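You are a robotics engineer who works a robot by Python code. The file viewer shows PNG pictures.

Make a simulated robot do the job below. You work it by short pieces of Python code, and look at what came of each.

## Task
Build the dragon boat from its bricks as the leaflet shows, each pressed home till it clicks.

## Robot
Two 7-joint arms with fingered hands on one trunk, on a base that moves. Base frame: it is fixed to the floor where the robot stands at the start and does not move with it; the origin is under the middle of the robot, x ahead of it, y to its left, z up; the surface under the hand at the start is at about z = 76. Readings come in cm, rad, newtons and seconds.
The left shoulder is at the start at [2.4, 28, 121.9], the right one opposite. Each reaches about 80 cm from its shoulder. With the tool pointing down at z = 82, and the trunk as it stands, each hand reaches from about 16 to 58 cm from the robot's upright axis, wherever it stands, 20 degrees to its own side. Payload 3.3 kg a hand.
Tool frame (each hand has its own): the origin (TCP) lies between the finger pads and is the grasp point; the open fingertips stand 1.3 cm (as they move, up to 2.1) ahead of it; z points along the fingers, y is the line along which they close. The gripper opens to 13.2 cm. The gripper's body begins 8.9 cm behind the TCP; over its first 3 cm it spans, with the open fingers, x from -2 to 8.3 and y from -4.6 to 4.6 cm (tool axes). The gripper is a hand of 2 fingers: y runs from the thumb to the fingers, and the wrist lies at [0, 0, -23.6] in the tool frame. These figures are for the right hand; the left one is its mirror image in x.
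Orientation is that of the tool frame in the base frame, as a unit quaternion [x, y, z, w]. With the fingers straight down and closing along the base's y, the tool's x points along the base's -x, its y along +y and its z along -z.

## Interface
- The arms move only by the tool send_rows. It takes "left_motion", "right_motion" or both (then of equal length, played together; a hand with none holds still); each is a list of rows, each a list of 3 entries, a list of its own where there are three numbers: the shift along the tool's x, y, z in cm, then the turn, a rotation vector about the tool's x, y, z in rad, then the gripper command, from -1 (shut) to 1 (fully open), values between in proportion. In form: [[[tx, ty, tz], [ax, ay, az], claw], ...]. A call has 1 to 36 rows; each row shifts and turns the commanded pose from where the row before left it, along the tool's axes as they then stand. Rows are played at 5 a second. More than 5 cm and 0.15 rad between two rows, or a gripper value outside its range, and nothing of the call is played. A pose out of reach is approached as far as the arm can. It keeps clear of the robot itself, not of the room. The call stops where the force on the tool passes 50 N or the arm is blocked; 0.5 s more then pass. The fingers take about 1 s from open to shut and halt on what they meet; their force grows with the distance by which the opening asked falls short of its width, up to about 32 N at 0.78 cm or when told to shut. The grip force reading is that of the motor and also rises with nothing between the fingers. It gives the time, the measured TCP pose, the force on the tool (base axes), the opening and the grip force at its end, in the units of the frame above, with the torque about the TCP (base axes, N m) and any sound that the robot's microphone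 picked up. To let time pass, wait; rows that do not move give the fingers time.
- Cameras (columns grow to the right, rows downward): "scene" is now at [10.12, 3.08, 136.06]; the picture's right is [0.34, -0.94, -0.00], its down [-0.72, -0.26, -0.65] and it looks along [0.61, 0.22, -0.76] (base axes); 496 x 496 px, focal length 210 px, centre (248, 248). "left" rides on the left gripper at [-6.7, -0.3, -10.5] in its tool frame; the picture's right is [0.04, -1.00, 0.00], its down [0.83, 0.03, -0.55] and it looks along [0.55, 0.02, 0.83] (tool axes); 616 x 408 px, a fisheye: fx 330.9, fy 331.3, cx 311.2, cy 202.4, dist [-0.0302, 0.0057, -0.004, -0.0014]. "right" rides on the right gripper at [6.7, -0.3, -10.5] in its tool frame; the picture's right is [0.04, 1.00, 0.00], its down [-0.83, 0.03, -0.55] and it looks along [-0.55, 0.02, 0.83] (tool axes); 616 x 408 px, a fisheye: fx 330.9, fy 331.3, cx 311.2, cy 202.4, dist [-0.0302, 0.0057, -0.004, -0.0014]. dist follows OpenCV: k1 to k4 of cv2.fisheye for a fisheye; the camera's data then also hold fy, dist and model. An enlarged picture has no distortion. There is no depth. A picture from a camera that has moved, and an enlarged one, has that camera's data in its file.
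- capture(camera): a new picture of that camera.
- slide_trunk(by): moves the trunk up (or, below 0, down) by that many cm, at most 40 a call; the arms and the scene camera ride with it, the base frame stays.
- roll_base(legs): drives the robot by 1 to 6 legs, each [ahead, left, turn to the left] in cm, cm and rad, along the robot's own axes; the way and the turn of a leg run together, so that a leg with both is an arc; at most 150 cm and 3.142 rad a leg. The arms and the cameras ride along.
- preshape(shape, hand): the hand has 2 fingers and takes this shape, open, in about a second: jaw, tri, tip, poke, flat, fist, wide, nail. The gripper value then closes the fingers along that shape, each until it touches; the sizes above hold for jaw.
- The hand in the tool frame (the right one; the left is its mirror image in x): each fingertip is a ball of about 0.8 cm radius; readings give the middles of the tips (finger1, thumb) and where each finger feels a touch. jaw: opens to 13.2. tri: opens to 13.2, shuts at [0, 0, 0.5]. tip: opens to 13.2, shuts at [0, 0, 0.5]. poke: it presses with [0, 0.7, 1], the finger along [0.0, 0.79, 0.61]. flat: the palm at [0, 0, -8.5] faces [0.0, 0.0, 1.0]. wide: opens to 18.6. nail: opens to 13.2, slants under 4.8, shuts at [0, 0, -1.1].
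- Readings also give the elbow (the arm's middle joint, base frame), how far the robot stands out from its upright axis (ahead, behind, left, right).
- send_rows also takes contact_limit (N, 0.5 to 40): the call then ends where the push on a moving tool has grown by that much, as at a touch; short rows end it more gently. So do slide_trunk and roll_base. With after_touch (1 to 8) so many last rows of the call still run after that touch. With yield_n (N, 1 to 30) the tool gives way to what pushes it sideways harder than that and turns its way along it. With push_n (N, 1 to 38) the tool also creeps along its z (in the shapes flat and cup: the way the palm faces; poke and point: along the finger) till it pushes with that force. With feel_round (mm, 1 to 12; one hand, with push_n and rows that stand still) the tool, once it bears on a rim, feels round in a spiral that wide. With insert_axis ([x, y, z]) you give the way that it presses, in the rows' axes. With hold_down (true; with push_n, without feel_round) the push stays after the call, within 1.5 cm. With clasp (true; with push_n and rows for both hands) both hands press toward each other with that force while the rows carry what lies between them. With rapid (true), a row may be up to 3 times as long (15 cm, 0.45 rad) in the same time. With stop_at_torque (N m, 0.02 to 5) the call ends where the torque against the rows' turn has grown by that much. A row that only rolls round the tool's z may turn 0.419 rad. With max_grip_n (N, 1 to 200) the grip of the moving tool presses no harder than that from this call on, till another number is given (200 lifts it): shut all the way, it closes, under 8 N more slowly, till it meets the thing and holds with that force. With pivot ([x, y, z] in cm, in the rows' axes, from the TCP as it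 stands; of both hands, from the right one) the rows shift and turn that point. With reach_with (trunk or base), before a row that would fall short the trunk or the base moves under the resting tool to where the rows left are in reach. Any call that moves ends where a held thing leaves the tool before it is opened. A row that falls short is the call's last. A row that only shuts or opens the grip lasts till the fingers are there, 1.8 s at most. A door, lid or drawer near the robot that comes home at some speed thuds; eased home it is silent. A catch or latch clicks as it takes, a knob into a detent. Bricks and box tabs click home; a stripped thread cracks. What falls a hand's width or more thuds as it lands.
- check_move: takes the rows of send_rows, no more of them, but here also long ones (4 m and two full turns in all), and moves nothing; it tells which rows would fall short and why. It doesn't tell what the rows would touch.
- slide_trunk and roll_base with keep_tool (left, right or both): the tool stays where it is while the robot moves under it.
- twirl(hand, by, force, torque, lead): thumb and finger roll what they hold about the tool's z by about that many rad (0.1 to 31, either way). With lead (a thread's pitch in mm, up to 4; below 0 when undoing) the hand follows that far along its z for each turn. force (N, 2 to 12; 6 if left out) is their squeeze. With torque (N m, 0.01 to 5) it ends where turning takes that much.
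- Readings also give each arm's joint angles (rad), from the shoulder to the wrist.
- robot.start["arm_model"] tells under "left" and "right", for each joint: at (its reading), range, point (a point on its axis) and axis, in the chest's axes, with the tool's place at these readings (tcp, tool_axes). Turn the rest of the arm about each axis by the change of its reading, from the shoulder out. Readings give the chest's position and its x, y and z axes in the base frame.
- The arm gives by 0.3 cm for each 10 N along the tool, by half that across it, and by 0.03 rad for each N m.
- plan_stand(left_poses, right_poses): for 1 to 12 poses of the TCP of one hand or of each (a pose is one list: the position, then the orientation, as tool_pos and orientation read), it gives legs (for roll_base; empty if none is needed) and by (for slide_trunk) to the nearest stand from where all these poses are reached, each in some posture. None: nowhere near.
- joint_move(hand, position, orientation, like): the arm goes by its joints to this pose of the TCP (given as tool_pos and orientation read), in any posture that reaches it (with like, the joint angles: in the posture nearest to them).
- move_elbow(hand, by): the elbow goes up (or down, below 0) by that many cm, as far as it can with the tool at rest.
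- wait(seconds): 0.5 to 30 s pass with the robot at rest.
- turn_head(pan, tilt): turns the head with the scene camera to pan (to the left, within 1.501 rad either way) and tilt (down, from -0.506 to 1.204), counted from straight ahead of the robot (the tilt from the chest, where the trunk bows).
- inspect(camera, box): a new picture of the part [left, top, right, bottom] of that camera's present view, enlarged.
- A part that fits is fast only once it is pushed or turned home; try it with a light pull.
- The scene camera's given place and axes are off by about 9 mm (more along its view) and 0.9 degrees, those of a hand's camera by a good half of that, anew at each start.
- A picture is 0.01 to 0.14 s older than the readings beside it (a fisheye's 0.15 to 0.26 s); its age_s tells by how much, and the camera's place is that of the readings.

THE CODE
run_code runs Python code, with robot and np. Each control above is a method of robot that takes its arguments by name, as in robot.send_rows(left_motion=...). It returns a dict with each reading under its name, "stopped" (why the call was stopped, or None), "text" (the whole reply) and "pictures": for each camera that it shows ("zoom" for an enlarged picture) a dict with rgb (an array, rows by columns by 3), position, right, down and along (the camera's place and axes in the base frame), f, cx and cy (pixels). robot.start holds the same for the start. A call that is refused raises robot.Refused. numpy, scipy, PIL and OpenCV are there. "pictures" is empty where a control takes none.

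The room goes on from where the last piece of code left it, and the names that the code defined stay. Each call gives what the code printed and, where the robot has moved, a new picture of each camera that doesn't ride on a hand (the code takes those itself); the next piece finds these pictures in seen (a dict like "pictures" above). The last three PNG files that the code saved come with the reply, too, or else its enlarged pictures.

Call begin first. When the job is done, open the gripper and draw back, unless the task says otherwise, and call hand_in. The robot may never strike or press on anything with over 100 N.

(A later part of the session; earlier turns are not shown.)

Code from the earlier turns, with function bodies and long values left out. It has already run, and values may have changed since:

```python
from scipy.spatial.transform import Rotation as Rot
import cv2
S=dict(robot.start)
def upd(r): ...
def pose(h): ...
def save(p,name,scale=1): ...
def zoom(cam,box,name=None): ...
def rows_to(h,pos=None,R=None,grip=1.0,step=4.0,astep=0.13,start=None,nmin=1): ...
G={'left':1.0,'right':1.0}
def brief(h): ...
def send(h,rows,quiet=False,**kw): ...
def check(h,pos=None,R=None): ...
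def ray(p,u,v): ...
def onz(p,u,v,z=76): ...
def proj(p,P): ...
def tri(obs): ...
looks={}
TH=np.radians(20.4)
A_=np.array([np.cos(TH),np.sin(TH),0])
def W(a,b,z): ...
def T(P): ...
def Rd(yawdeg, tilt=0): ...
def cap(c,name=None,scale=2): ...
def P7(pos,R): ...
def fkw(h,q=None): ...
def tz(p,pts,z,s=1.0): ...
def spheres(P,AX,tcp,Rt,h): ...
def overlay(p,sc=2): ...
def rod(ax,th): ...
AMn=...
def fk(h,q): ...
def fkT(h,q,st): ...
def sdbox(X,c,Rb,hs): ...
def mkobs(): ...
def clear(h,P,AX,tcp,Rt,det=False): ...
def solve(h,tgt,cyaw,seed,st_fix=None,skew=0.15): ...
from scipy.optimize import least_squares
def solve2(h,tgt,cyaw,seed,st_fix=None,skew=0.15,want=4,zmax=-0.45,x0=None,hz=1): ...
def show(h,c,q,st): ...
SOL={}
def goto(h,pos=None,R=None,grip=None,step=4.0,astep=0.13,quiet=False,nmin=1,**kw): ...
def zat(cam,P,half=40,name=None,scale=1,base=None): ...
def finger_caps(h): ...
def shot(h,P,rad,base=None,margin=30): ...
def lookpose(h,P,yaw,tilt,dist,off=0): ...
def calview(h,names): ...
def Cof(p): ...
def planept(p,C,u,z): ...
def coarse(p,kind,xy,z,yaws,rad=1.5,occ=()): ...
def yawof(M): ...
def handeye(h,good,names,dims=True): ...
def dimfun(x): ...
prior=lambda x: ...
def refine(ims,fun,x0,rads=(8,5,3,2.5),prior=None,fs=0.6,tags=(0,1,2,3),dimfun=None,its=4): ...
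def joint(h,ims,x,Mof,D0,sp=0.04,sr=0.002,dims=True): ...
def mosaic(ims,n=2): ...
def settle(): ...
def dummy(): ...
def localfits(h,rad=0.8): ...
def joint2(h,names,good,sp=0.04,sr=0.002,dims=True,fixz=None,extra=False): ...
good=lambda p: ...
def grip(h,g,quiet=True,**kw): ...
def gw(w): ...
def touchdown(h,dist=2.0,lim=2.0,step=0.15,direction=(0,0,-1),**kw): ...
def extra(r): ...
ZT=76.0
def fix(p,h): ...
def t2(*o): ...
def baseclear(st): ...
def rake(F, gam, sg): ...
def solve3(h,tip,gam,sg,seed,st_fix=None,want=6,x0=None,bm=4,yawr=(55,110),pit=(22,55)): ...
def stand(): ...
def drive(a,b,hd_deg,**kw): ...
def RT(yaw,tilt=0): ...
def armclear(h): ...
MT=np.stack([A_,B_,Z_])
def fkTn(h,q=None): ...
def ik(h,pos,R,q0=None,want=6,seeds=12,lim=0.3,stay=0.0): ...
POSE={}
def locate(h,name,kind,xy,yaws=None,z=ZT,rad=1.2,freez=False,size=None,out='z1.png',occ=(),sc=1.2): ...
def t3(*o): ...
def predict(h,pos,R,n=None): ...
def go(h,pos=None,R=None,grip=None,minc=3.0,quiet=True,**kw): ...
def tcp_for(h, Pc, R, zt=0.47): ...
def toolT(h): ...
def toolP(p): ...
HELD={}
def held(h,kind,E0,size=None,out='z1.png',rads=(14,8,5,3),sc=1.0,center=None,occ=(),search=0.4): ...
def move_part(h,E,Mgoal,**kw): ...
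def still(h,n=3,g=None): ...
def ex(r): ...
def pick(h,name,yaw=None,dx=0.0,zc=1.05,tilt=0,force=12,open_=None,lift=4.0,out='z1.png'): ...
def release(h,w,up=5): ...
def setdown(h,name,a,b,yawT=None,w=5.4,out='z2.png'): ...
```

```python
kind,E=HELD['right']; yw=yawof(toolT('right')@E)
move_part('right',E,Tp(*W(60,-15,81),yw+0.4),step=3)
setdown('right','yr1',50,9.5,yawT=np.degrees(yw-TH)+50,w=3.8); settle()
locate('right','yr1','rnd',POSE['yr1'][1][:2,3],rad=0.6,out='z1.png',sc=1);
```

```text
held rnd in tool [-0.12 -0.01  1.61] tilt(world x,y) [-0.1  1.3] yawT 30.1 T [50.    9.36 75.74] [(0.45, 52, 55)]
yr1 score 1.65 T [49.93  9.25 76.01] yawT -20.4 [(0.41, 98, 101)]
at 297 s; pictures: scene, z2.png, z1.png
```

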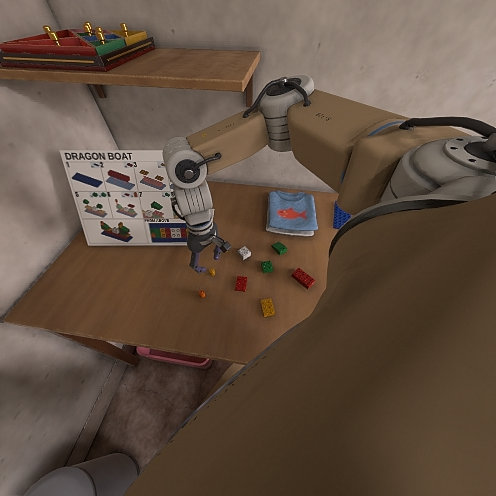

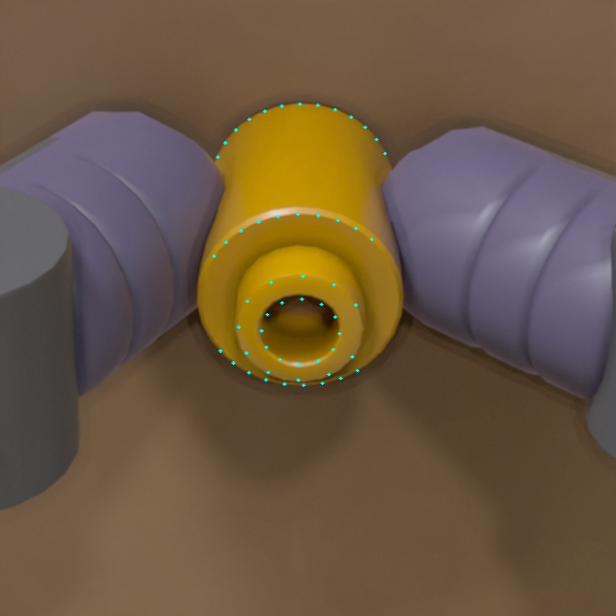

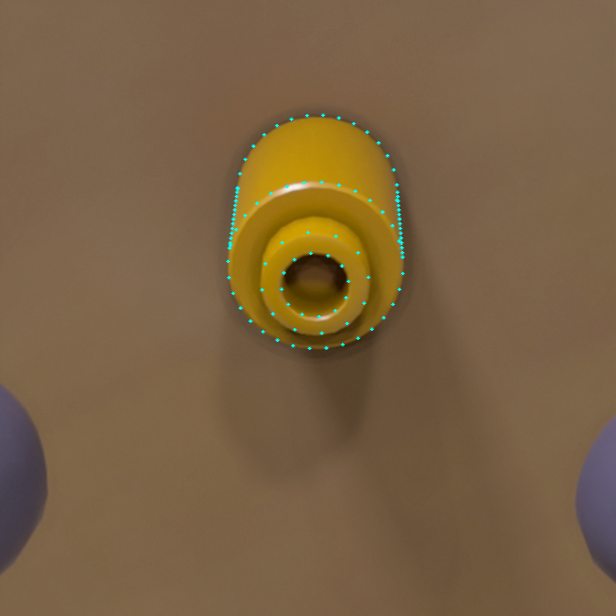

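```python
go('right',W(62,-15,84),RT(20,0)); go('right',W(80,-34,83),RT(-8,3),grip=gw(2.3)); settle(); settle()
print(S['right_width'],S['right_fingertips'])
M,p=locate('right','blue','blue',POSE['blue'][1][:2,3],[yawof(POSE['blue'][1])],rad=0.5,size=11.5,out=None)
R=Rd(np.degrees(yawof(M)),0); Pc=M[:3,3].copy(); Pc[2]=78.4
go('right',tcp_for('right',Pc,R),R,step=1.5); settle(); go('right',tcp_for('right',Pc,R),R,step=1.5); settle()
r=touchdown('right',1.5,lim=2.5,step=0.12); settle(); print(brief('right'),T(pose('right')[0]),S['right_mean force'],ex(r))
p=shot('right',Pc,5); save(p,'z1.png')
```

```text
2.27 [[0.07, 1.87, 0.55], [0.01, -2.0, 0.49]]
blue score 3.1 T [ 83.49 -34.82  76.1 ] yawT -8.3 [(0.55, 941, 949)]
right pos [90.3, -3.77, 78.59] q [-0.104, 0.995, 0.0, 0.0] F [-0.3, -0.2, 0.8] T [-0.03, -0.03, 0.01] w 2.22 gf 0.1 stop None [ 83.32 -35.01  78.59] [-0.11, 0.1, 0.59] ['right_touch: [-, [0.18, -2.33, 1.51]]', "stopped in row 4 (right hand): the force on the tool changed by as much as was asked; the commanded pose now lies on the row's line, as far along as the tool got"]
at 309 s; pictures: scene, z1.png
```

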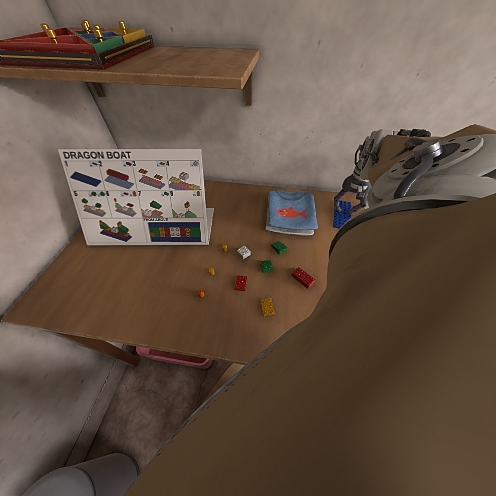

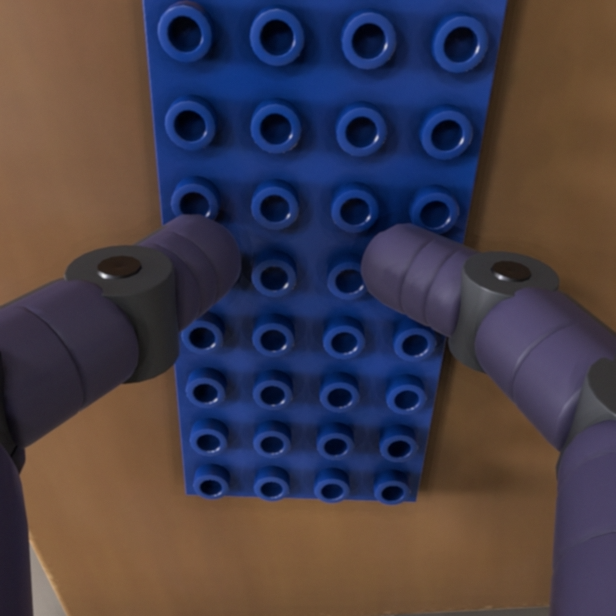

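```python
go('right',tcp_for('right',Pc+[0,0,0.3],R),R,step=1.5); grip('right',gw(1.45)); settle(); settle(); print(S['right_width'],S['right_fingertips'])
go('right',tcp_for('right',Pc,R),R,step=1.5); settle()
r=touchdown('right',1.5,lim=3,step=0.12); settle(); print(brief('right'),T(pose('right')[0]),S['right_mean force'],ex(r))
p=shot('right',Pc,5); save(p,'z1.png')
```

```text
1.3 [[0.04, 1.62, 0.59], [0.04, -1.56, 0.48]]
right pos [90.26, -3.72, 78.2] q [-0.108, 0.994, -0.003, 0.001] F [0.2, 0.6, 2.4] T [0.02, -0.01, -0.01] w 1.34 gf 0.1 stop None [ 83.3  -34.95  78.2 ] [-0.04, 0.32, 1.26] ['right_touch: [[0.51, 1.91, 1.05], [0.5, -2.01, 1.15]]', "stopped in row 11 (right hand): the force on the tool changed by as much as was asked; the commanded pose now lies on the row's line, as far along as the tool got"]
at 316 s; pictures: scene, z1.png
```

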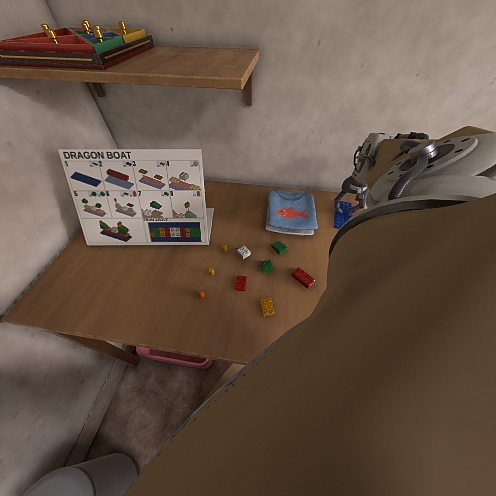

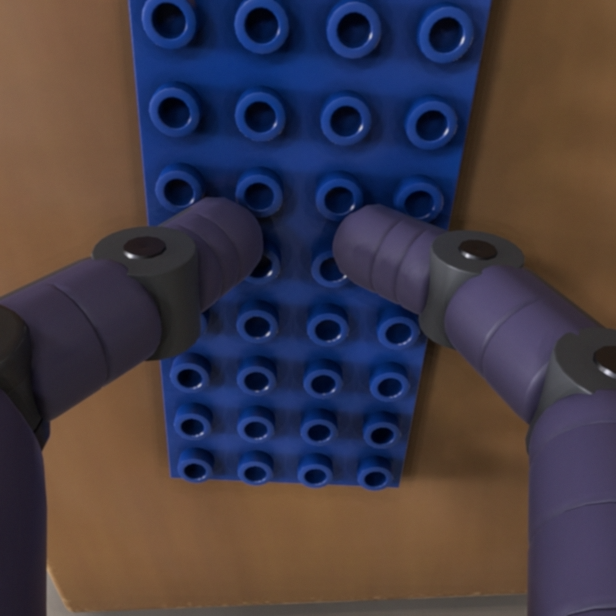

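```python
def slide(h,a,b,yawT,step=0.8,push=3):
    p0,R0=pose(h); pos=W(a,b,p0[2]); R=RT(yawT,0)
    rows=rows_to(h,pos,R,G[h],step,0.03)
    r=send(h,rows,quiet=True,push_n=push); print(T(pose(h)[0]),S[h+'_ft_force'],ex(r),S[h+'_joint angles'])
Eb=np.linalg.inv(toolT('right'))@POSE['blue'][1]
slide('right',72,-33.5,0); settle()
E,M,p=held('right','blue',Eb,size=8,sc=1)
```

```text
[ 71.89 -33.42  78.04] [0.8, -0.1, 3.5] ['right_touch: [[0.5, 1.99, 1.13], [-0.3, -2.12, 1.19]]'] [1.731, 1.803, -2.272, 1.307, -1.004, 0.106, 0.599]
held blue in tool [ 0.13 -0.08  2.03] tilt(world x,y) [ 0.4 -0.9] yawT -0.9 T [ 71.71 -33.57  76.07] [(0.44, 784, 803)]
at 320 s; pictures: scene, z1.png
```

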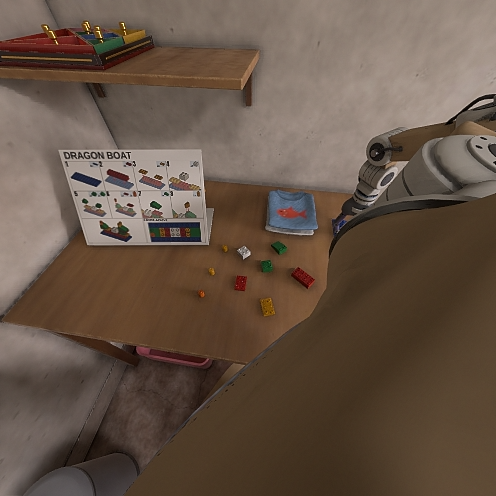

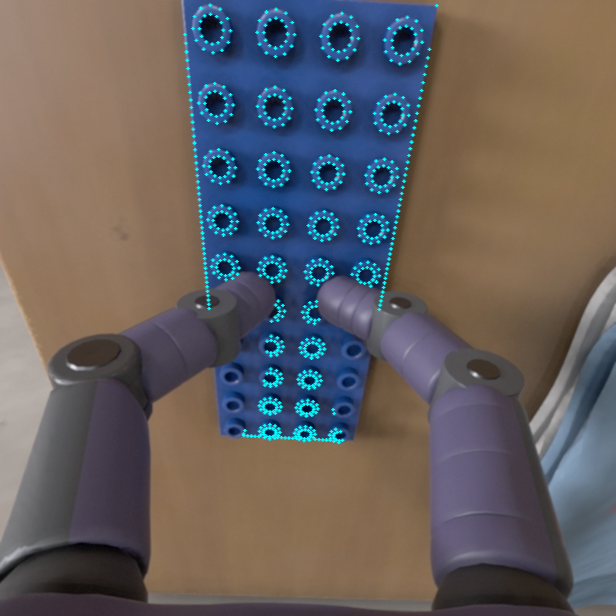

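```python
slide('right',53,-33,0); settle()
E,M,p=held('right','blue',E,size=8,out=None); POSE['blue']=('blue',Tp(*M[:2,3],ZT,yawof(M)))
go('right',pose('right')[0]+[0,0,7],step=1)
drive(-3,-12,60,keep_tool='right'); print(T(pose('right')[0]),S['right_joint angles'])
drive(-3,-12,20,keep_tool='right'); print(T(pose('right')[0]),S['right_joint angles'],T(pose('left')[0]))
upd(robot.turn_head(pan=-0.5,tilt=0.9))
```

```text
[ 52.79 -33.03  78.06] [0.4, 0.7, 1.6] ['right_touch: [[0.24, 2.06, 1.07], [0.08, -2.11, 1.12]]'] [1.571, 2.257, -2.243, 2.155, -0.963, -0.346, 0.836]
held blue in tool [ 0.13 -0.06  2.  ] tilt(world x,y) [ 0.4 -1. ] yawT -0.0 T [ 52.69 -33.06  76.21] [(0.44, 789, 805)]
stand [ -3.2  -11.93] 60.6 dz 0.5 None []
[ 52.57 -33.02  84.92] [1.468, 2.056, -1.824, 1.977, -1.213, -0.086, 0.949]
stand [ -2.7  -12.78] 19.8 dz 0.4 None []
[ 52.6  -32.89  84.94] [1.518, 0.688, -1.744, 1.162, -1.351, 0.038, 0.831] [17.18 20.19 99.89]
at 339 s; pictures: scene, 635_zoom.png
```

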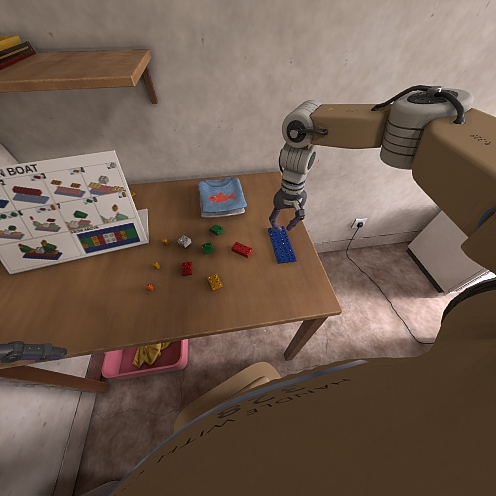

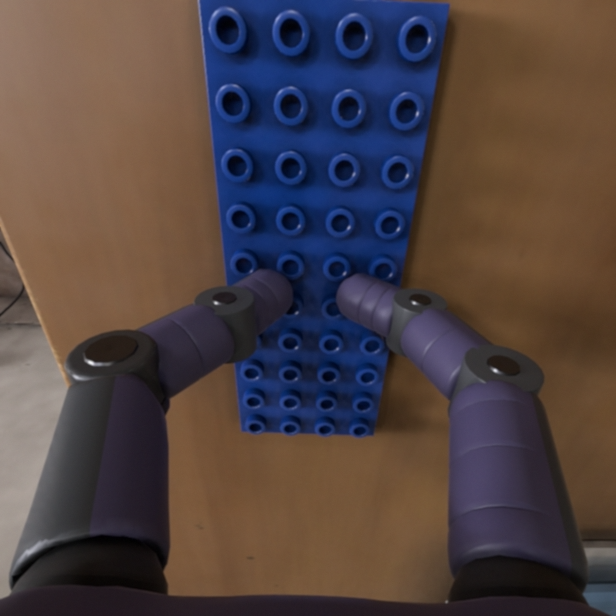

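```python
def engage(h,x=0.0):
    M=POSE['blue'][1]; R0=pose(h)[1]; y0=np.degrees(yawof(M)); R=min([Rd(y0,0),Rd(y0+180,0)],key=lambda r:(R0.inv()*r).magnitude()); Pc=ap(M,[x,0,0]); Pc[2]=78.3
    go(h,tcp_for(h,Pc+[0,0,0.5],R),R,step=1.5,grip=gw(1.45)); settle(); go(h,tcp_for(h,Pc,R),R,step=1.5); settle()
    r=touchdown(h,1.3,lim=3,step=0.12); settle(); print(T(pose(h)[0]),ex(r)[:1])
    return np.linalg.inv(toolT(h))@M
locate('right','blue','blue',POSE['blue'][1][:2,3],[yawof(POSE['blue'][1])],rad=0.5,size=11.5,out=None)
Eb=engage('right')
slide('right',37,-29,0); settle()
E,M,p=held('right','blue',Eb,size=8,out=None)
pp=fix(cap('right','z1.png',1.5),'right')
pl_=looks[(-0.5,0.6)]; print('trolley',T(onz(pl_,337,322,0)),T(onz(pl_,430,382,0)))
```

```text
blue score 3.05 T [ 52.75 -32.98  76.11] yawT -0.0 [(0.5, 941, 948)]
[ 52.66 -33.    78.25] ['right_touch: [[0.41, 1.69, 1.14], [0.4, -1.93, 1.21]]']
[ 36.81 -29.09  78.17] [1.6, -0.5, 5.0] ['right_touch: [[0.27, 1.88, 1.07], [0.34, -1.69, 1.19]]'] [1.285, 0.785, -1.731, 1.897, -1.272, -0.328, 1.426]
held blue in tool [-0.27 -0.08  2.08] tilt(world x,y) [ 0.3 -1. ] yawT -0.3 T [ 37.05 -29.2   76.09] [(0.48, 786, 809)]
trolley [  22.86 -129.57    0.  ] [ -36.15 -124.83    0.  ]
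at 350 s; pictures: scene, z1.png
```

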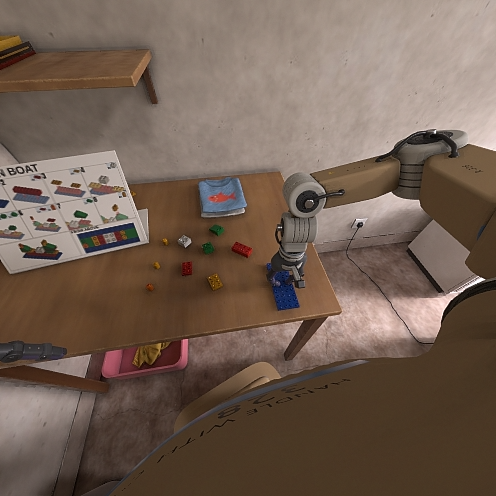

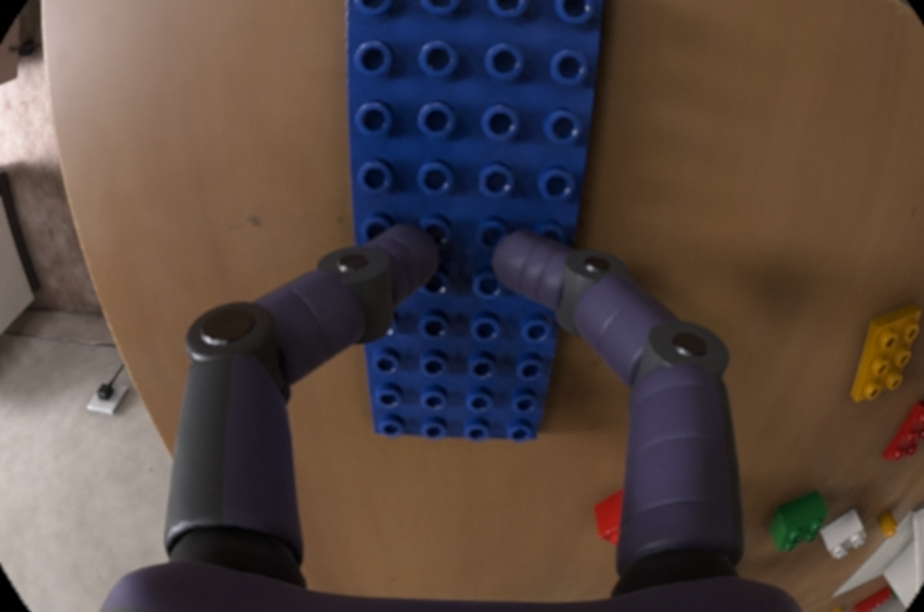

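```python
slide('right',29.7,-28,0); settle()
E,M,p=held('right','blue',E,size=8,out=None); POSE['blue']=('blue',Tp(*M[:2,3],ZT,yawof(M)))
go('right',pose('right')[0]+[0,0,1.5],step=0.4); go('right',W(28,-28,87),step=2); settle()
M,p=locate('right','blue','blue',POSE['blue'][1][:2,3],[yawof(POSE['blue'][1])],rad=0.5,size=12,sc=1.3)
pe=fix(p,'right'); print(S['right_joint angles'])
```

```text
[ 29.71 -27.95  78.26] [1.6, 0.5, 4.0] ['right_touch: [[0.34, 1.9, 1.07], [0.26, -1.7, 1.18]]'] [1.229, 0.726, -1.756, 2.149, -1.353, -0.464, 1.742]
held blue in tool [-0.31 -0.06  2.08] tilt(world x,y) [ 0.4 -0.8] yawT 0.2 T [ 30.04 -27.97  76.22] [(0.5, 780, 808)]
blue score 3.24 T [ 30.12 -27.95  76.02] yawT 0.2 [(0.48, 938, 940)]
[1.716, 0.661, -2.019, 2.466, -1.257, -0.225, 2.091]
at 356 s; pictures: scene, z1.png
```

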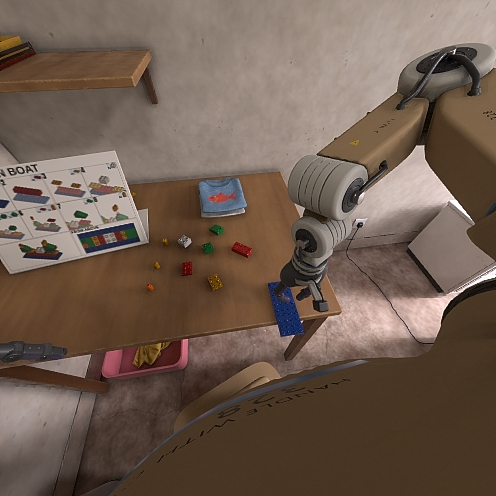

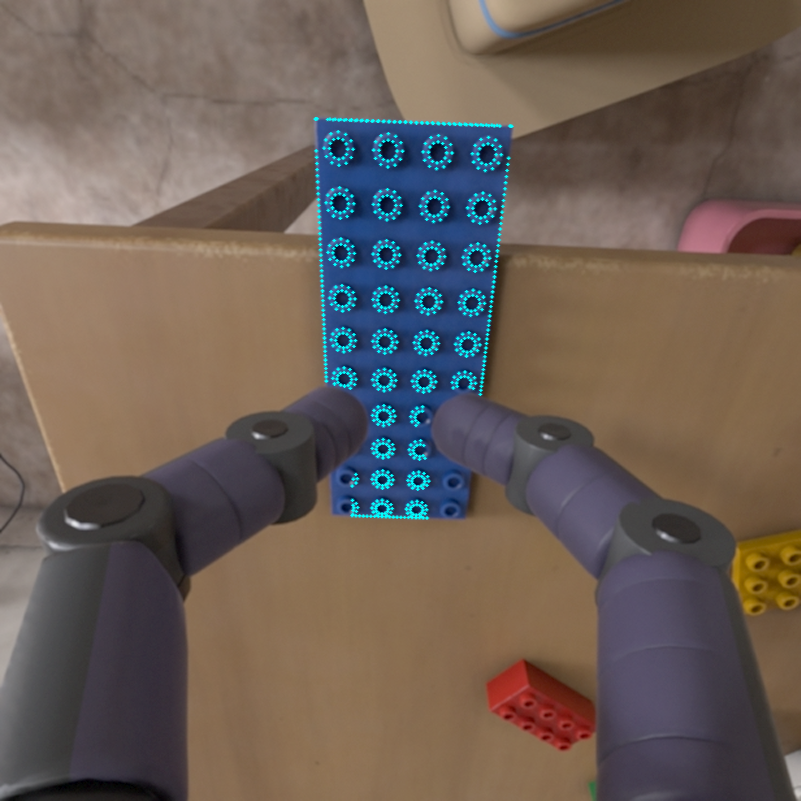

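```python
print('edge',[T(onz(pe,u/1.3,v/1.3,76)) for u,v in [(100,246),(250,252),(560,266),(750,273)]])
_sph=spheres
def spheres(P,AX,tcp,Rt,h):
    s=_sph(P,AX,tcp,Rt,h)
    for y in (-1,1): s.append((tcp+Rt@np.array([0,y*2.9,-5.0]),1.4))
    return s
def RkT(psi,phi,roll=0):
    psi,phi=np.radians(psi),np.radians(phi); z=np.array([np.cos(phi)*np.cos(psi),np.cos(phi)*np.sin(psi),-np.sin(phi)]); x=np.array([-np.sin(psi),np.cos(psi),0]); return np.stack([x,np.cross(z,x),z],1)@rod((0,0,1),np.radians(roll))
def Rk(psi,phi,roll=0): return Rot.from_matrix(MT.T@RkT(psi,phi,roll))
LP=14.9
def solve4(tip,seed,st_fix=None,want=6.5,bm=4.0,dzmin=-12):
    h='left';rg=np.random.default_rng(seed); rng=AMn[h]['rng']
    q0=np.array([0.6,1.1,1.3,0.5,1.0,-0.1,0])+rg.normal(0,[0.6,0.3,1.5,0.1,0.6,0.5,1.5]); st0=np.array([10,-13,-1.14,-10]) if st_fix is None else np.array(st_fix)
    x0=np.r_[q0,st0[0]/30,st0[1]/30,st0[2],st0[3]/30]
    un=lambda x:(x[:7],np.array([x[7]*30,x[8]*30,x[9],x[10]*30]) if st_fix is None else st0)
    def res(x):
        q,st=un(x);F=fkT(h,q,st); Rt=F[3]; d=Rt[:,2]; tp=F[2]+LP*d; pt=np.degrees(np.arcsin(-d[2]))
        return np.r_[(tp-tip)*3,Rt[2,0]*60,60*min(Rt[2,1]-0.3,0),np.minimum(clear(h,*F)[:21]-want,0),np.minimum(baseclear(st)-bm,0)*3*(st_fix is None),max(24-pt,0,pt-50),10*max(0.5-q[3],0)]
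    lo=np.r_[rng[:,0]+0.15,-1,-3,-3.2,dzmin/30];hi=np.r_[rng[:,1]-0.15,1,2,3.2,20/30]
    if st_fix is not None: x0=x0[:7];lo=lo[:7];hi=hi[:7]
    r=least_squares(res,np.clip(x0,lo+1e-3,hi-1e-3),bounds=(lo,hi),max_nfev=60)
    return r.cost,*un(r.x)
out=sorted([solve4(np.array([91.6,48.0,77.0]),s) for s in range(16)],key=lambda o:o[0]); SOL['flat']=out
for o in out[:5]: show('left',*o)
```

```text
edge [array([ 26.45, -39.42,  76.  ]), array([ 26.45, -33.87,  76.  ]), array([ 26.51, -22.28,  76.  ]), array([ 26.49, -15.11,  76.  ])]
left 2.3 st [  9.97 -13.49  -1.14 -12.  ] q [ 0.44  1.01  1.39  0.47  1.04 -0.16 -0.09] 
   tcp [88.37 34.52 83.07] z [ 0.21  0.89 -0.4 ] x [-0.97  0.23 -0.  ] elb [62.88  1.5  98.2 ] {'leaf': (5.7, 10), 'stand': (5.5, 18), 'foot': (9.0, 18), 'wall': (5.4, 20), 'table': (5.0, 21), 'shirt': (9.0, 12), 'stand2': (7.2, 17)} base 3.9
left 2.3 st [  9.97 -13.49  -1.14 -12.  ] q [ 0.44  1.01  1.39  0.47  1.04 -0.16 -0.09] 
   tcp [88.37 34.52 83.07] z [ 0.21  0.89 -0.4 ] x [-0.97  0.23 -0.  ] elb [62.88  1.5  98.2 ] {'leaf': (5.7, 10), 'stand': (5.5, 18), 'foot': (9.0, 18), 'wall': (5.4, 20), 'table': (5.0, 21), 'shirt': (9.0, 12), 'stand2': (7.2, 17)} base 3.9
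left 2.3 st [  9.97 -13.49  -1.14 -12.  ] q [ 0.44  1.01  1.39  0.47  1.04 -0.16 -0.09] 
   tcp [88.37 34.52 83.07] z [ 0.21  0.89 -0.4 ] x [-0.97  0.23 -0.  ] elb [62.88  1.5  98.2 ] {'leaf': (5.7, 10), 'stand': (5.5, 18), 'foot': (9.0, 18), 'wall': (5.4, 20), 'table': (5.0, 21), 'shirt': (9.0, 12), 'stand2': (7.2, 17)} base 3.9
left 2.3 st [  9.97 -13.49  -1.14 -12.  ] q [ 0.44  1.01  1.39  0.47  1.04 -0.16 -0.09] 
   tcp [88.37 34.52 83.07] z [ 0.21  0.89 -0.4 ] x [-0.97  0.23 -0.  ] elb [62.88  1.5  98.2 ] {'leaf': (5.7, 10), 'stand': (5.5, 18), 'foot': (9.0, 18), 'wall': (5.4, 20), 'table': (5.0, 21), 'shirt': (9.0, 12), 'stand2': (7.2, 17)} base 3.9
left 2.3 st [  9.97 -13.49  -1.14 -12.  ] q [ 0.44  1.01  1.39  0.47  1.04 -0.16 -0.09] 
   tcp [88.37 34.52 83.07] z [ 0.21  0.89 -0.4 ] x [-0.97  0.23 -0.  ] elb [62.88  1.5  98.2 ] {'leaf': (5.7, 10), 'stand': (5.5, 18), 'foot': (9.0, 18), 'wall': (5.4, 20), 'table': (5.0, 21), 'shirt': (9.0, 12), 'stand2': (7.2, 17)} base 3.9
at 356 s; pictures: none, as the robot has not moved
```

```python
def ikst(h,pg,Rg,st,seeds=8,q0=None):
    rng=AMn[h]['rng'];outs=[]
    def res(q):
        F=fkT(h,q,st); X=np.array([c for c,r in spheres(*F,h)])[4:]; dcol=np.hypot(X[:,0]-st[0],X[:,1]-st[1])
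        return np.r_[(F[2]-pg)*5,Rot.from_matrix(F[3]@Rg.T).as_rotvec()*150,np.minimum(np.minimum(q-rng[:,0],rng[:,1]-q)-0.35,0)*8,np.minimum(dcol-27,0)]
    for s in range(seeds if q0 is None else 1):
        rg=np.random.default_rng(s); x0=rg.uniform(rng[:,0]*0.6+0.05,rng[:,1]*0.6) if q0 is None else q0
        r=least_squares(res,x0,bounds=(rng[:,0]+0.02,rng[:,1]-0.02),max_nfev=50); outs.append((r.cost,r.x))
    return sorted(outs,key=lambda o:o[0])
for st in [(-24,-52,0),(-20,-48,-20),(-22,-40,-30),(-22,-25,-50),(-26,-30,-40)]:
    s=np.array([st[0],st[1],np.radians(st[2]),-5]); print(st,'base',baseclear(s).min().round(1))
    for pg in ([23.2,-28,76.5],[15,-28,76.5]):
        o=ikst('left',np.array(pg),RkT(0,0),s); print('  ',[(round(c,1),q.round(2).tolist()) for c,q in o[:2]],fkT('left',o[0][1],s)[0][3])
```

```text
(-24, -52, 0) base 25.0
   [(np.float64(0.0), [0.03, 0.31, -0.89, 1.34, 0.89, 0.13, 0.49]), (np.float64(0.0), [0.17, 0.38, -1.19, 1.27, 1.12, -0.01, 0.65])] [-19.39 -16.95  88.55]
   [(np.float64(3.0), [-0.41, 0.1, -0.32, 1.62, 0.36, 0.39, 0.09]), (np.float64(3.0), [-0.41, 0.1, -0.32, 1.62, 0.36, 0.39, 0.09])] [-31.24 -21.84  89.38]
(-20, -48, -20) base 15.8
   [(np.float64(14.5), [-0.36, 0.29, -0.72, 1.57, 1.17, 0.24, 0.41]), (np.float64(14.5), [-0.36, 0.29, -0.72, 1.57, 1.17, 0.24, 0.41])] [-13.88 -13.28  89.71]
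   [(np.float64(61.1), [-0.76, -0.09, -0.17, 1.72, 0.48, 0.63, 0.1]), (np.float64(61.1), [-0.76, -0.09, -0.17, 1.72, 0.48, 0.63, 0.1])] [-26.38 -18.8   94.38]
(-22, -40, -30) base 16.8
   [(np.float64(86.1), [-0.23, 0.22, -0.89, 1.46, 1.45, 0.12, 0.43]), (np.float64(86.1), [-0.23, 0.22, -0.89, 1.46, 1.45, 0.12, 0.43])] [ -8.44 -10.43  88.48]
   [(np.float64(281.9), [-0.45, 0.16, -0.87, 1.53, 1.45, 0.33, 0.41]), (np.float64(281.9), [-0.45, 0.16, -0.87, 1.53, 1.45, 0.33, 0.41])] [-14.62  -8.95  90.15]
(-22, -25, -50) base 18.0
   [(np.float64(288.9), [0.5, -0.36, 1.29, 0.05, 1.45, 1.91, 0.88]), (np.float64(295.2), [0.26, -0.19, 0.57, 0.05, -1.45, 1.91, -1.78])] [  3.94 -24.17  92.21]
   [(np.float64(637.8), [0.13, -0.3, 0.44, 0.2, -1.45, 1.99, -1.81]), (np.float64(637.8), [0.13, -0.3, 0.44, 0.2, -1.45, 1.99, -1.81])] [ -0.86 -17.75  89.15]
(-26, -30, -40) base 21.5
   [(np.float64(130.2), [-0.1, 0.02, -0.74, 1.29, 1.45, 0.11, 0.38]), (np.float64(130.2), [-0.1, 0.02, -0.74, 1.29, 1.45, 0.11, 0.38])] [-7.93 -9.96 87.72]
   [(np.float64(450.7), [0.2, -0.2, 0.31, 0.05, -1.45, 1.99, -1.75]), (np.float64(450.7), [0.2, -0.2, 0.31, 0.05, -1.45, 1.99, -1.75])] [ -3.1  -18.8   89.17]
at 356 s; pictures: none, as the robot has not moved
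```

```python
def RF(x,y,z):
    X,Y,hd=S['robot x, y, heading']; return np.array([X+np.cos(hd)*x-np.sin(hd)*y,Y+np.sin(hd)*x+np.cos(hd)*y,z])
def RR(yaw=0,tilt=0): return Rd(yaw+np.degrees(S['robot x, y, heading'][2]),tilt)
go('right',W(34,-32,92),step=3); go('right',RF(32,-26,98),RR(0,0))
drive(-16,-20,20); drive(-16,-20,0)
upd(robot.turn_head(pan=-1.3,tilt=1.0)); save(cap('scene'),'z1.png')
upd(robot.turn_head(pan=0,tilt=0.8))
```

```text
stand [-16.22 -19.86] 19.8 dz 0.3 None []
stand [-16.26 -19.2 ] 0.3 dz 0.3 None []
at 365 s; pictures: scene, z1.png
```

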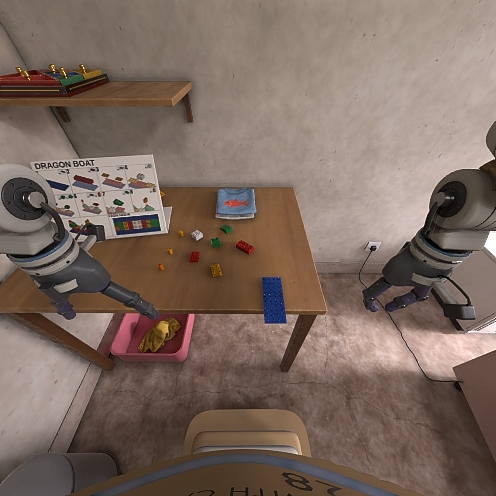

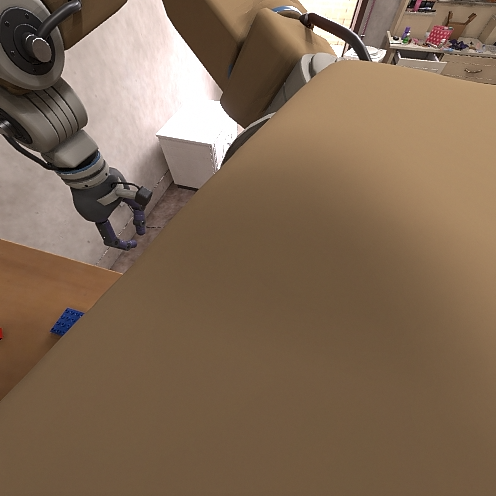

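```python
go('right',RF(24,-36,98),RR(-85,5)); settle(); pp=fix(cap('right'),'right')
im=cv2.resize(pp['rgb'],None,fx=1.5,fy=1.5).copy()
for P in [W(-26+28*np.cos(t)/max(abs(np.cos(t)),abs(np.sin(t))),-54+28*np.sin(t)/max(abs(np.cos(t)),abs(np.sin(t))),0) for t in np.linspace(0,6.28,60)]:
    u=proj(pp,P)[0]*1.5; cv2.circle(im,(int(u[0]),int(u[1])),2,(0,255,0),-1)
save(im,'z1.png'); go('right',RF(32,-26,98),RR(0,0))
```

```text
SHORT ['right hand out of reach, approached as far as the arm can: row 11 (row 11: joint 3, 4 at its end (1 is at the shoulder); short by 0.6 cm and 0.07 rad)', "right joints allow a turn about the tool's z of: [0.175, -5.76]"]
at 371 s; pictures: scene, z1.png
```

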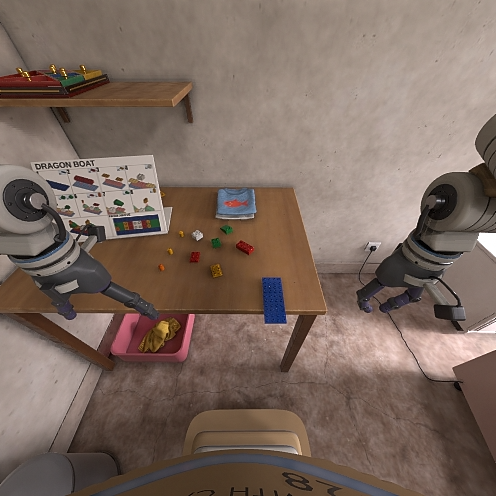

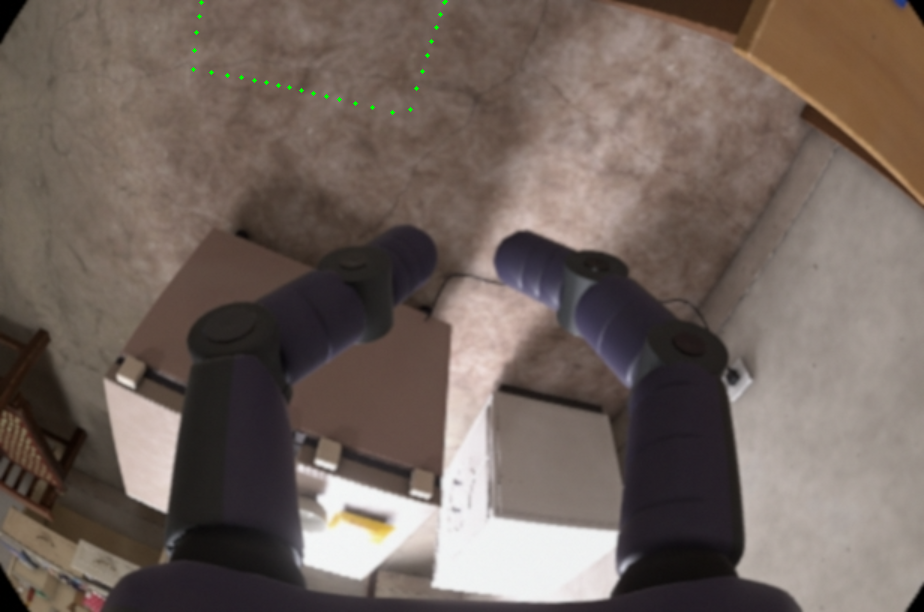

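```python
drive(-26,-54,0)
r=upd(robot.slide_trunk(by=-5)); print(ex(r),stand())
def jmove(h,pos,R,like=None):
    kw={} if like is None else dict(like=[float(v) for v in like])
    r=upd(robot.joint_move(hand=h,position=[float(v) for v in pos],orientation=[float(v) for v in R.as_quat()],**kw)); print(T(pose(h)[0]),S[h+'_joint angles'],ex(r),armclear(h)); return r
c,q=ikst('left',np.array([15,-28,88]),RkT(0,0),stand(),q0=np.array([-0.3,0.1,-0.32,1.8,0.36,0.2,0.09]))[0]; print(c,q)
jmove('left',W(15,-28,88),Rk(0,0),q)
upd(robot.turn_head(pan=0.5,tilt=0.85))
```

```text
stand [-26.02 -54.03] 0.1 dz 0.5 None []
[] [-26.   -54.     0.    -4.13]
4.2047772083702643e-26 [-0.44  0.22 -0.35  2.07  0.41 -0.01  0.04]
[ 14.99 -27.96  87.91] [-0.435, 0.237, -0.34, 2.093, 0.408, -0.021, 0.042] [] {}
at 380 s; pictures: scene
```

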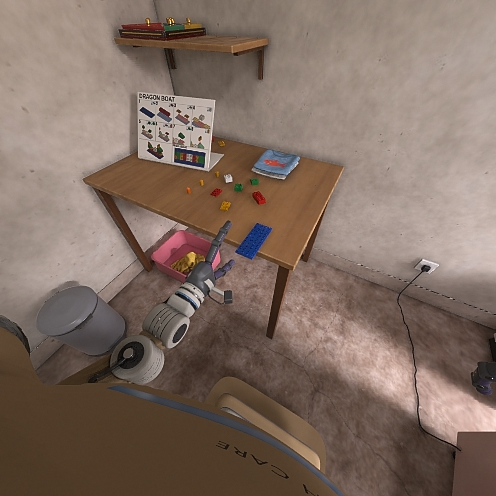

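```python
go('left',W(16,-28,80.5),Rk(0,0),grip=gw(4),step=2); settle(); settle()
M,p=locate('left','blue','blue',POSE['blue'][1][:2,3],[yawof(POSE['blue'][1])],rad=0.5,size=9,sc=1.3,freez=True)
print(S['left_fingertips'],S['left_width'])
```

```text
blue score 2.22 T [ 30.12 -27.97  75.9 ] yawT 0.0 [(0.81, 1102, 1181)]
[[0.04, 2.8, 0.54], [0.04, -2.81, 0.5]] 3.99
at 383 s; pictures: scene, z1.png
```

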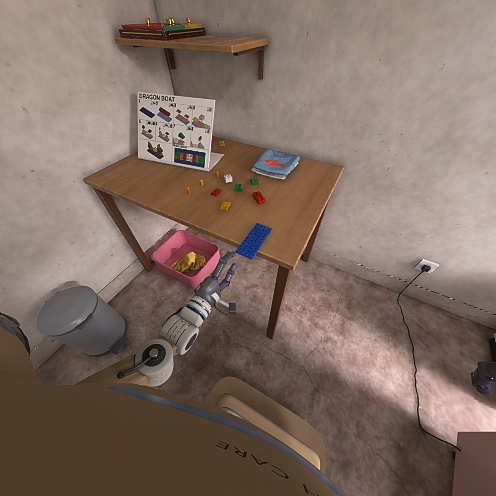

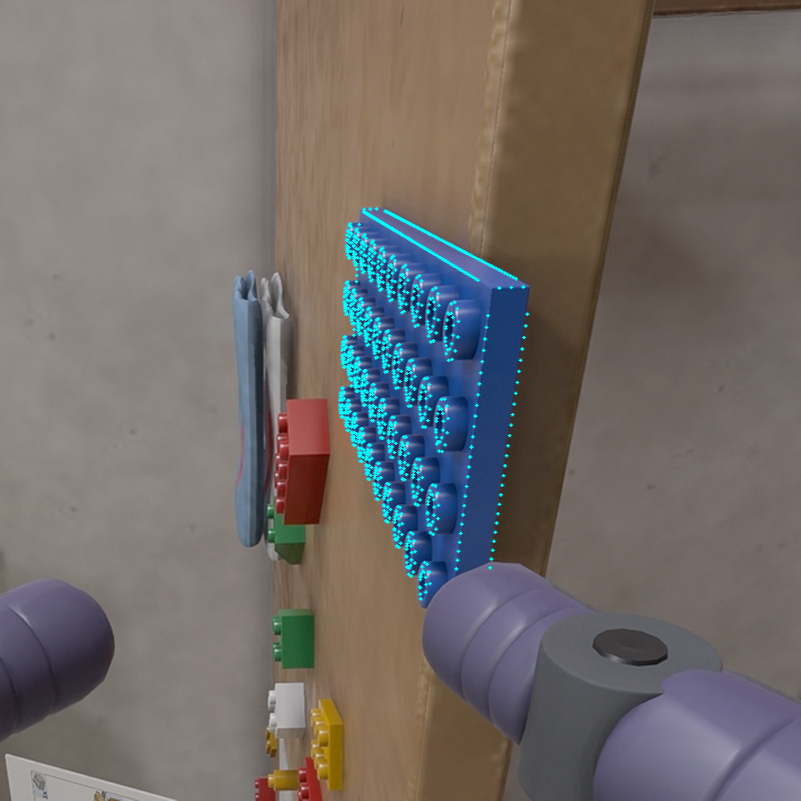

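```python
POSE['blue']=('blue',Tp(*M[:2,3],ZT,yawof(M))); M=POSE['blue'][1]
R=Rk(0,0); Pc=ap(M,[-6.35,0,0.42])
def tcp_for(h,Pc,R,zt=0.48): return np.array(Pc)-R.apply([0,-0.03,zt])
goto('left',tcp_for('left',Pc-A_*5,R),R,step=1.5,quiet=True); settle()
goto('left',tcp_for('left',Pc-A_*0.5,R),R,step=0.7,quiet=True,contact_limit=3); settle()
goto('left',tcp_for('left',Pc,R),R,step=0.3,contact_limit=3); settle(); print(T(pose('left')[0]))
grip('left',gw(1.6)); settle(); settle()
p=shot('left',Pc,4); save(p,'z1.png'); print(S['left_fingertips'],S['left_width'])
```

```text
left pos [31.58, -18.1, 76.4] q [0.403, 0.58, 0.581, 0.404] F [0.4, 0.5, -0.3] T [-0.05, 0.01, 0.0] w 3.99 gf 0.1 stop None
[ 23.28 -27.98  76.39]
[[-0.05, 1.63, 0.49], [-0.01, -1.64, 0.48]] 1.54
at 391 s; pictures: scene, z1.png
```

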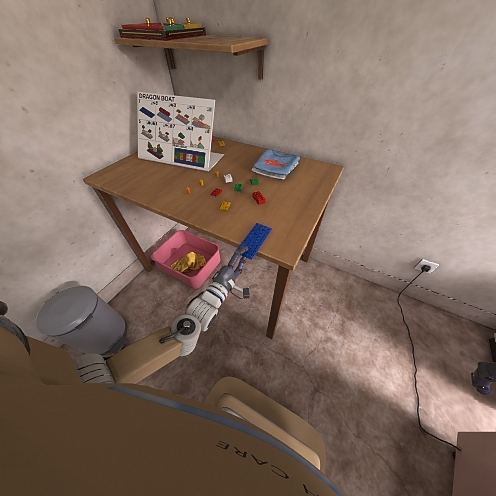

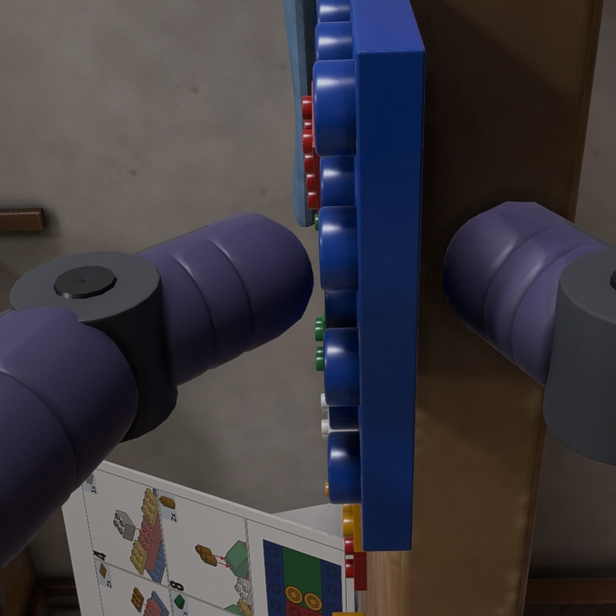

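```python
r=grip('left',-1,max_grip_n=25); r=upd(robot.wait(seconds=1)); print(brief('left'),S['left_fingertips'],ex(r))
E0=np.linalg.inv(toolT('left'))@POSE['blue'][1]
E,M,p=held('left','blue',E0,size=8,center=[-3,0,0.5],search=0,out='z1.png')
r=goto('left',pose('left')[0]+[0,0,1.2],step=0.3); 
for i in range(2):
    r=upd(robot.wait(seconds=2)); print(S['left_width'],S['left_grip_force'],S['left_mean force'],ex(r))
    E,M,p=held('left','blue',E,size=8,center=[-3,0,0.5],search=0,out='z2.png',rads=(25,14,8,5,3))
```

```text
left pos [31.59, -18.11, 76.43] q [0.403, 0.578, 0.583, 0.404] F [0.2, 0.4, 0.8] T [0.07, -0.19, 0.0] w 0.25 gf 25.0 stop None [[0.05, 0.83, 0.57], [-0.03, -0.83, 0.42]] ['left_touch: [[0.03, 0.59, 1.08], [0.0, -0.27, 0.47]]']
held blue in tool [-0.1  -0.54  6.46] tilt(world x,y) [-0.7  3.3] yawT 0.4 T [ 29.71 -27.92  75.89] [(0.58, 376, 566)]
left pos [31.47, -18.0, 77.67] q [0.404, 0.579, 0.582, 0.404] F [-0.1, -0.7, 0.1] T [0.02, -0.03, 0.04] w 0.25 gf 25.0 stop None
0.25 25.1 [0.01, -0.04, -0.01] ['left_touch: [[-0.01, 0.65, 0.71], [0.05, -0.17, 0.42]]']
held blue in tool [ 0.41 -0.26  6.06] tilt(world x,y) [ 3.4 -2.4] yawT 4.1 T [ 29.45 -27.48  77.55] [(0.99, 328, 510)]
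0.24 25.5 [0.14, -0.03, 0.22] ['left_touch: [[-0.02, 0.49, 0.69], [0.0, -0.17, 0.42]]']
held blue in tool [ 0.12 -0.33  6.68] tilt(world x,y) [ 2.7 -1.4] yawT 7.3 T [ 30.07 -27.77  77.48] [(0.94, 285, 480)]
at 399 s; pictures: scene, z1.png, z2.png
```

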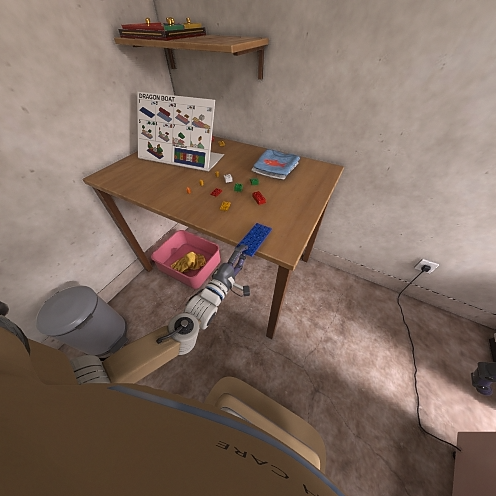

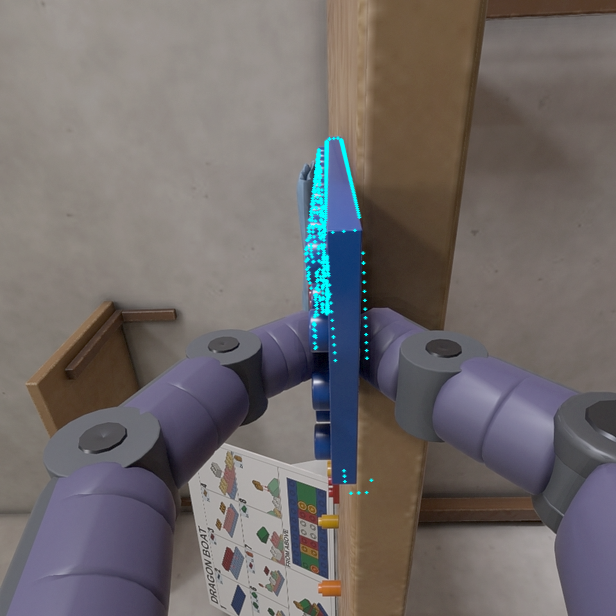

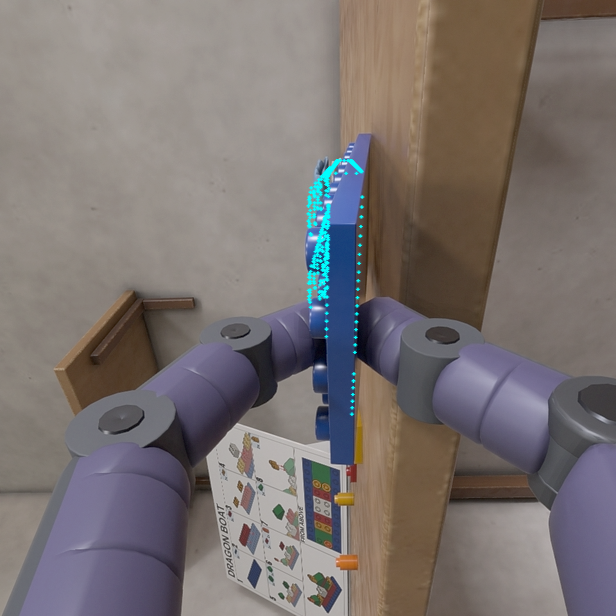

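```python
r=goto('left',pose('left')[0]+[0,0,2.5],step=0.4); 
ims_=[]
for i in range(2):
    r=upd(robot.wait(seconds=2)); print(S['left_width'],S['left_grip_force'],S['left_mean force'],ex(r),S['left_fingertips'])
    p=shot('left',ap(toolT('left'),[0,0,2.5]),7); ims_.append(p)
save(np.hstack([q['rgb'] for q in ims_]),'z1.png')
```

```text
left pos [31.57, -18.04, 80.15] q [0.404, 0.579, 0.581, 0.403] F [0.8, 0.0, -1.2] T [0.01, 0.01, 0.02] w 0.24 gf 25.0 stop None
0.25 24.8 [-0.14, 0.1, -0.39] ['left_touch: [[-0.05, 0.49, 0.56], [-0.04, -0.38, 0.55]]'] [[0.05, 0.83, 0.57], [0.01, -0.8, 0.35]]
0.25 24.0 [0.08, -0.17, -0.35] ['left_touch: [[-0.05, 0.49, 0.59], [0.04, -0.31, 0.52]]'] [[0.05, 0.83, 0.57], [0.01, -0.8, 0.35]]
at 405 s; pictures: scene, z1.png
```

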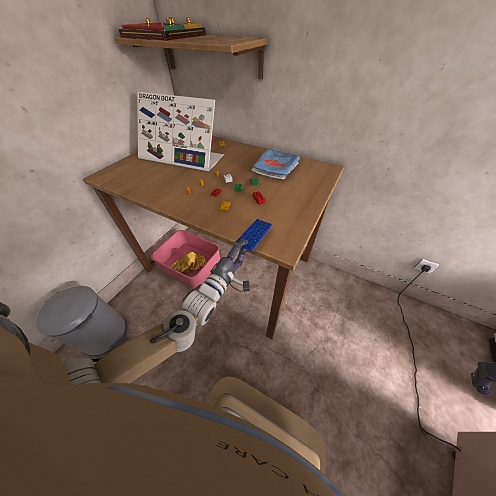

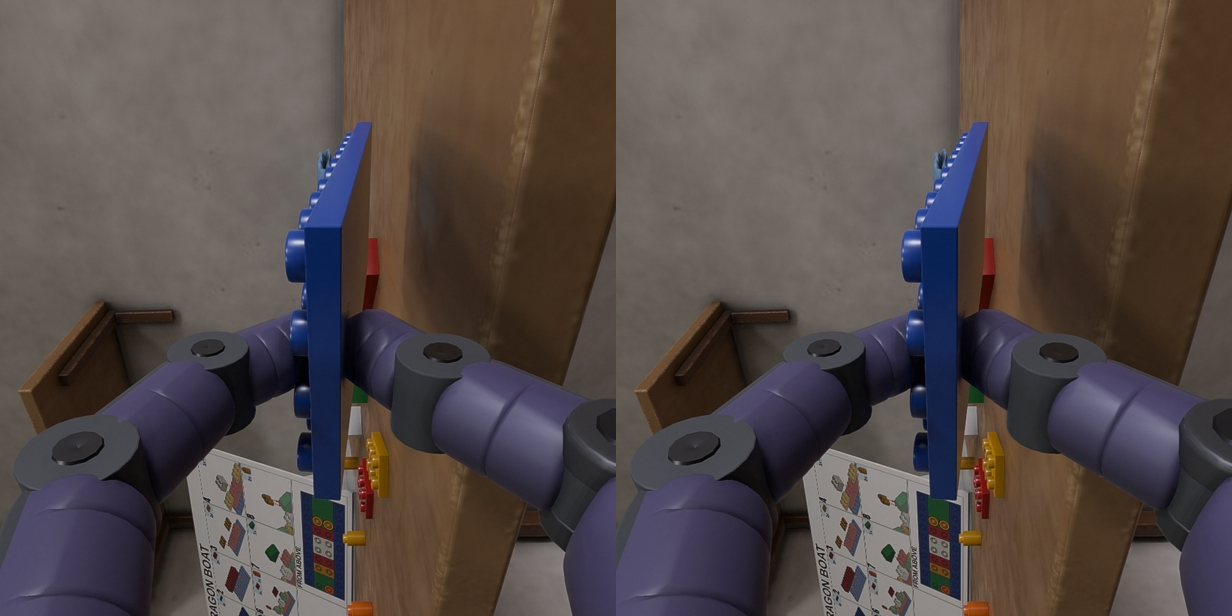

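```python
def pnp(p,E0,pts,uv):
    Tl=toolP(p);C=Cof(p);pts=np.array(pts,float);uv=np.array(uv,float)-0.5
    r=least_squares(lambda x:np.r_[(pin(p,C,ap(Tl@E0@T6(x),pts))-uv).ravel(),x*0.5],np.zeros(6)); return E0@T6(r.x),np.abs(r.fun).max()
hx,hy=7.98,3.18
p=ims_[0]
E,err=pnp(p,E0,[(-hx,-hy,.64),(-hx,-hy,0),(hx,-hy,.64),(hx,-hy,0),(-hx,hy,.64),(-hx,hy,0)],[(305,227),(341,227),(358,123),(372,122),(313,499),(340,499)])
print(err,E[:3,3],E[:3,:3],'tip',ap(E,[8,0,0]),'pocket',ap(E,[-6.4,0,0.32]))
EB=E.copy()
def plate_now(out='z1.png',upd_=True):
    global EB
    p=shot('left',ap(toolT('left'),[0,0,2.5]),7); Tl=toolP(p);C=Cof(p)
    x,st=refine([p],lambda x,p:(C,[('blue',Tl@EB@T6(x))],()),np.zeros(6),rads=(8,5,3),tags=(0,1),prior=lambda x:x*np.array([10,10,10,30,30,30]))
    E=EB@T6(x); print('tip in tool',ap(E,[8,0,0]),'roll',np.degrees(E[1,1]).round(1),st)
    if upd_: EB=E
    if out:
        im=(255*(p['rgb']/255.)**0.7).astype(np.uint8); X,Tn,tg,*_=visible(p,C,[('blue',Tl@E)],(),p['caps'])
        for u in pin(p,C,X[tg<2]): cv2.circle(im,(int(round(u[0])),int(round(u[1]))),1,(0,255,255),-1)
        save(im,out)
plate_now()
```

```text
1.1823949922789438 [-0.05 -1.08  6.71] [[-0.    1.   -0.  ]
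 [-0.14  0.    0.99]
 [ 0.99  0.    0.14]] tip [-0.07 -2.17 14.64] pocket [-0.04  0.11  0.41]
tip in tool [-0.05 -2.19 14.73] roll -0.2 [(0.3, 258, 358)]
at 405 s; pictures: z1.png
```

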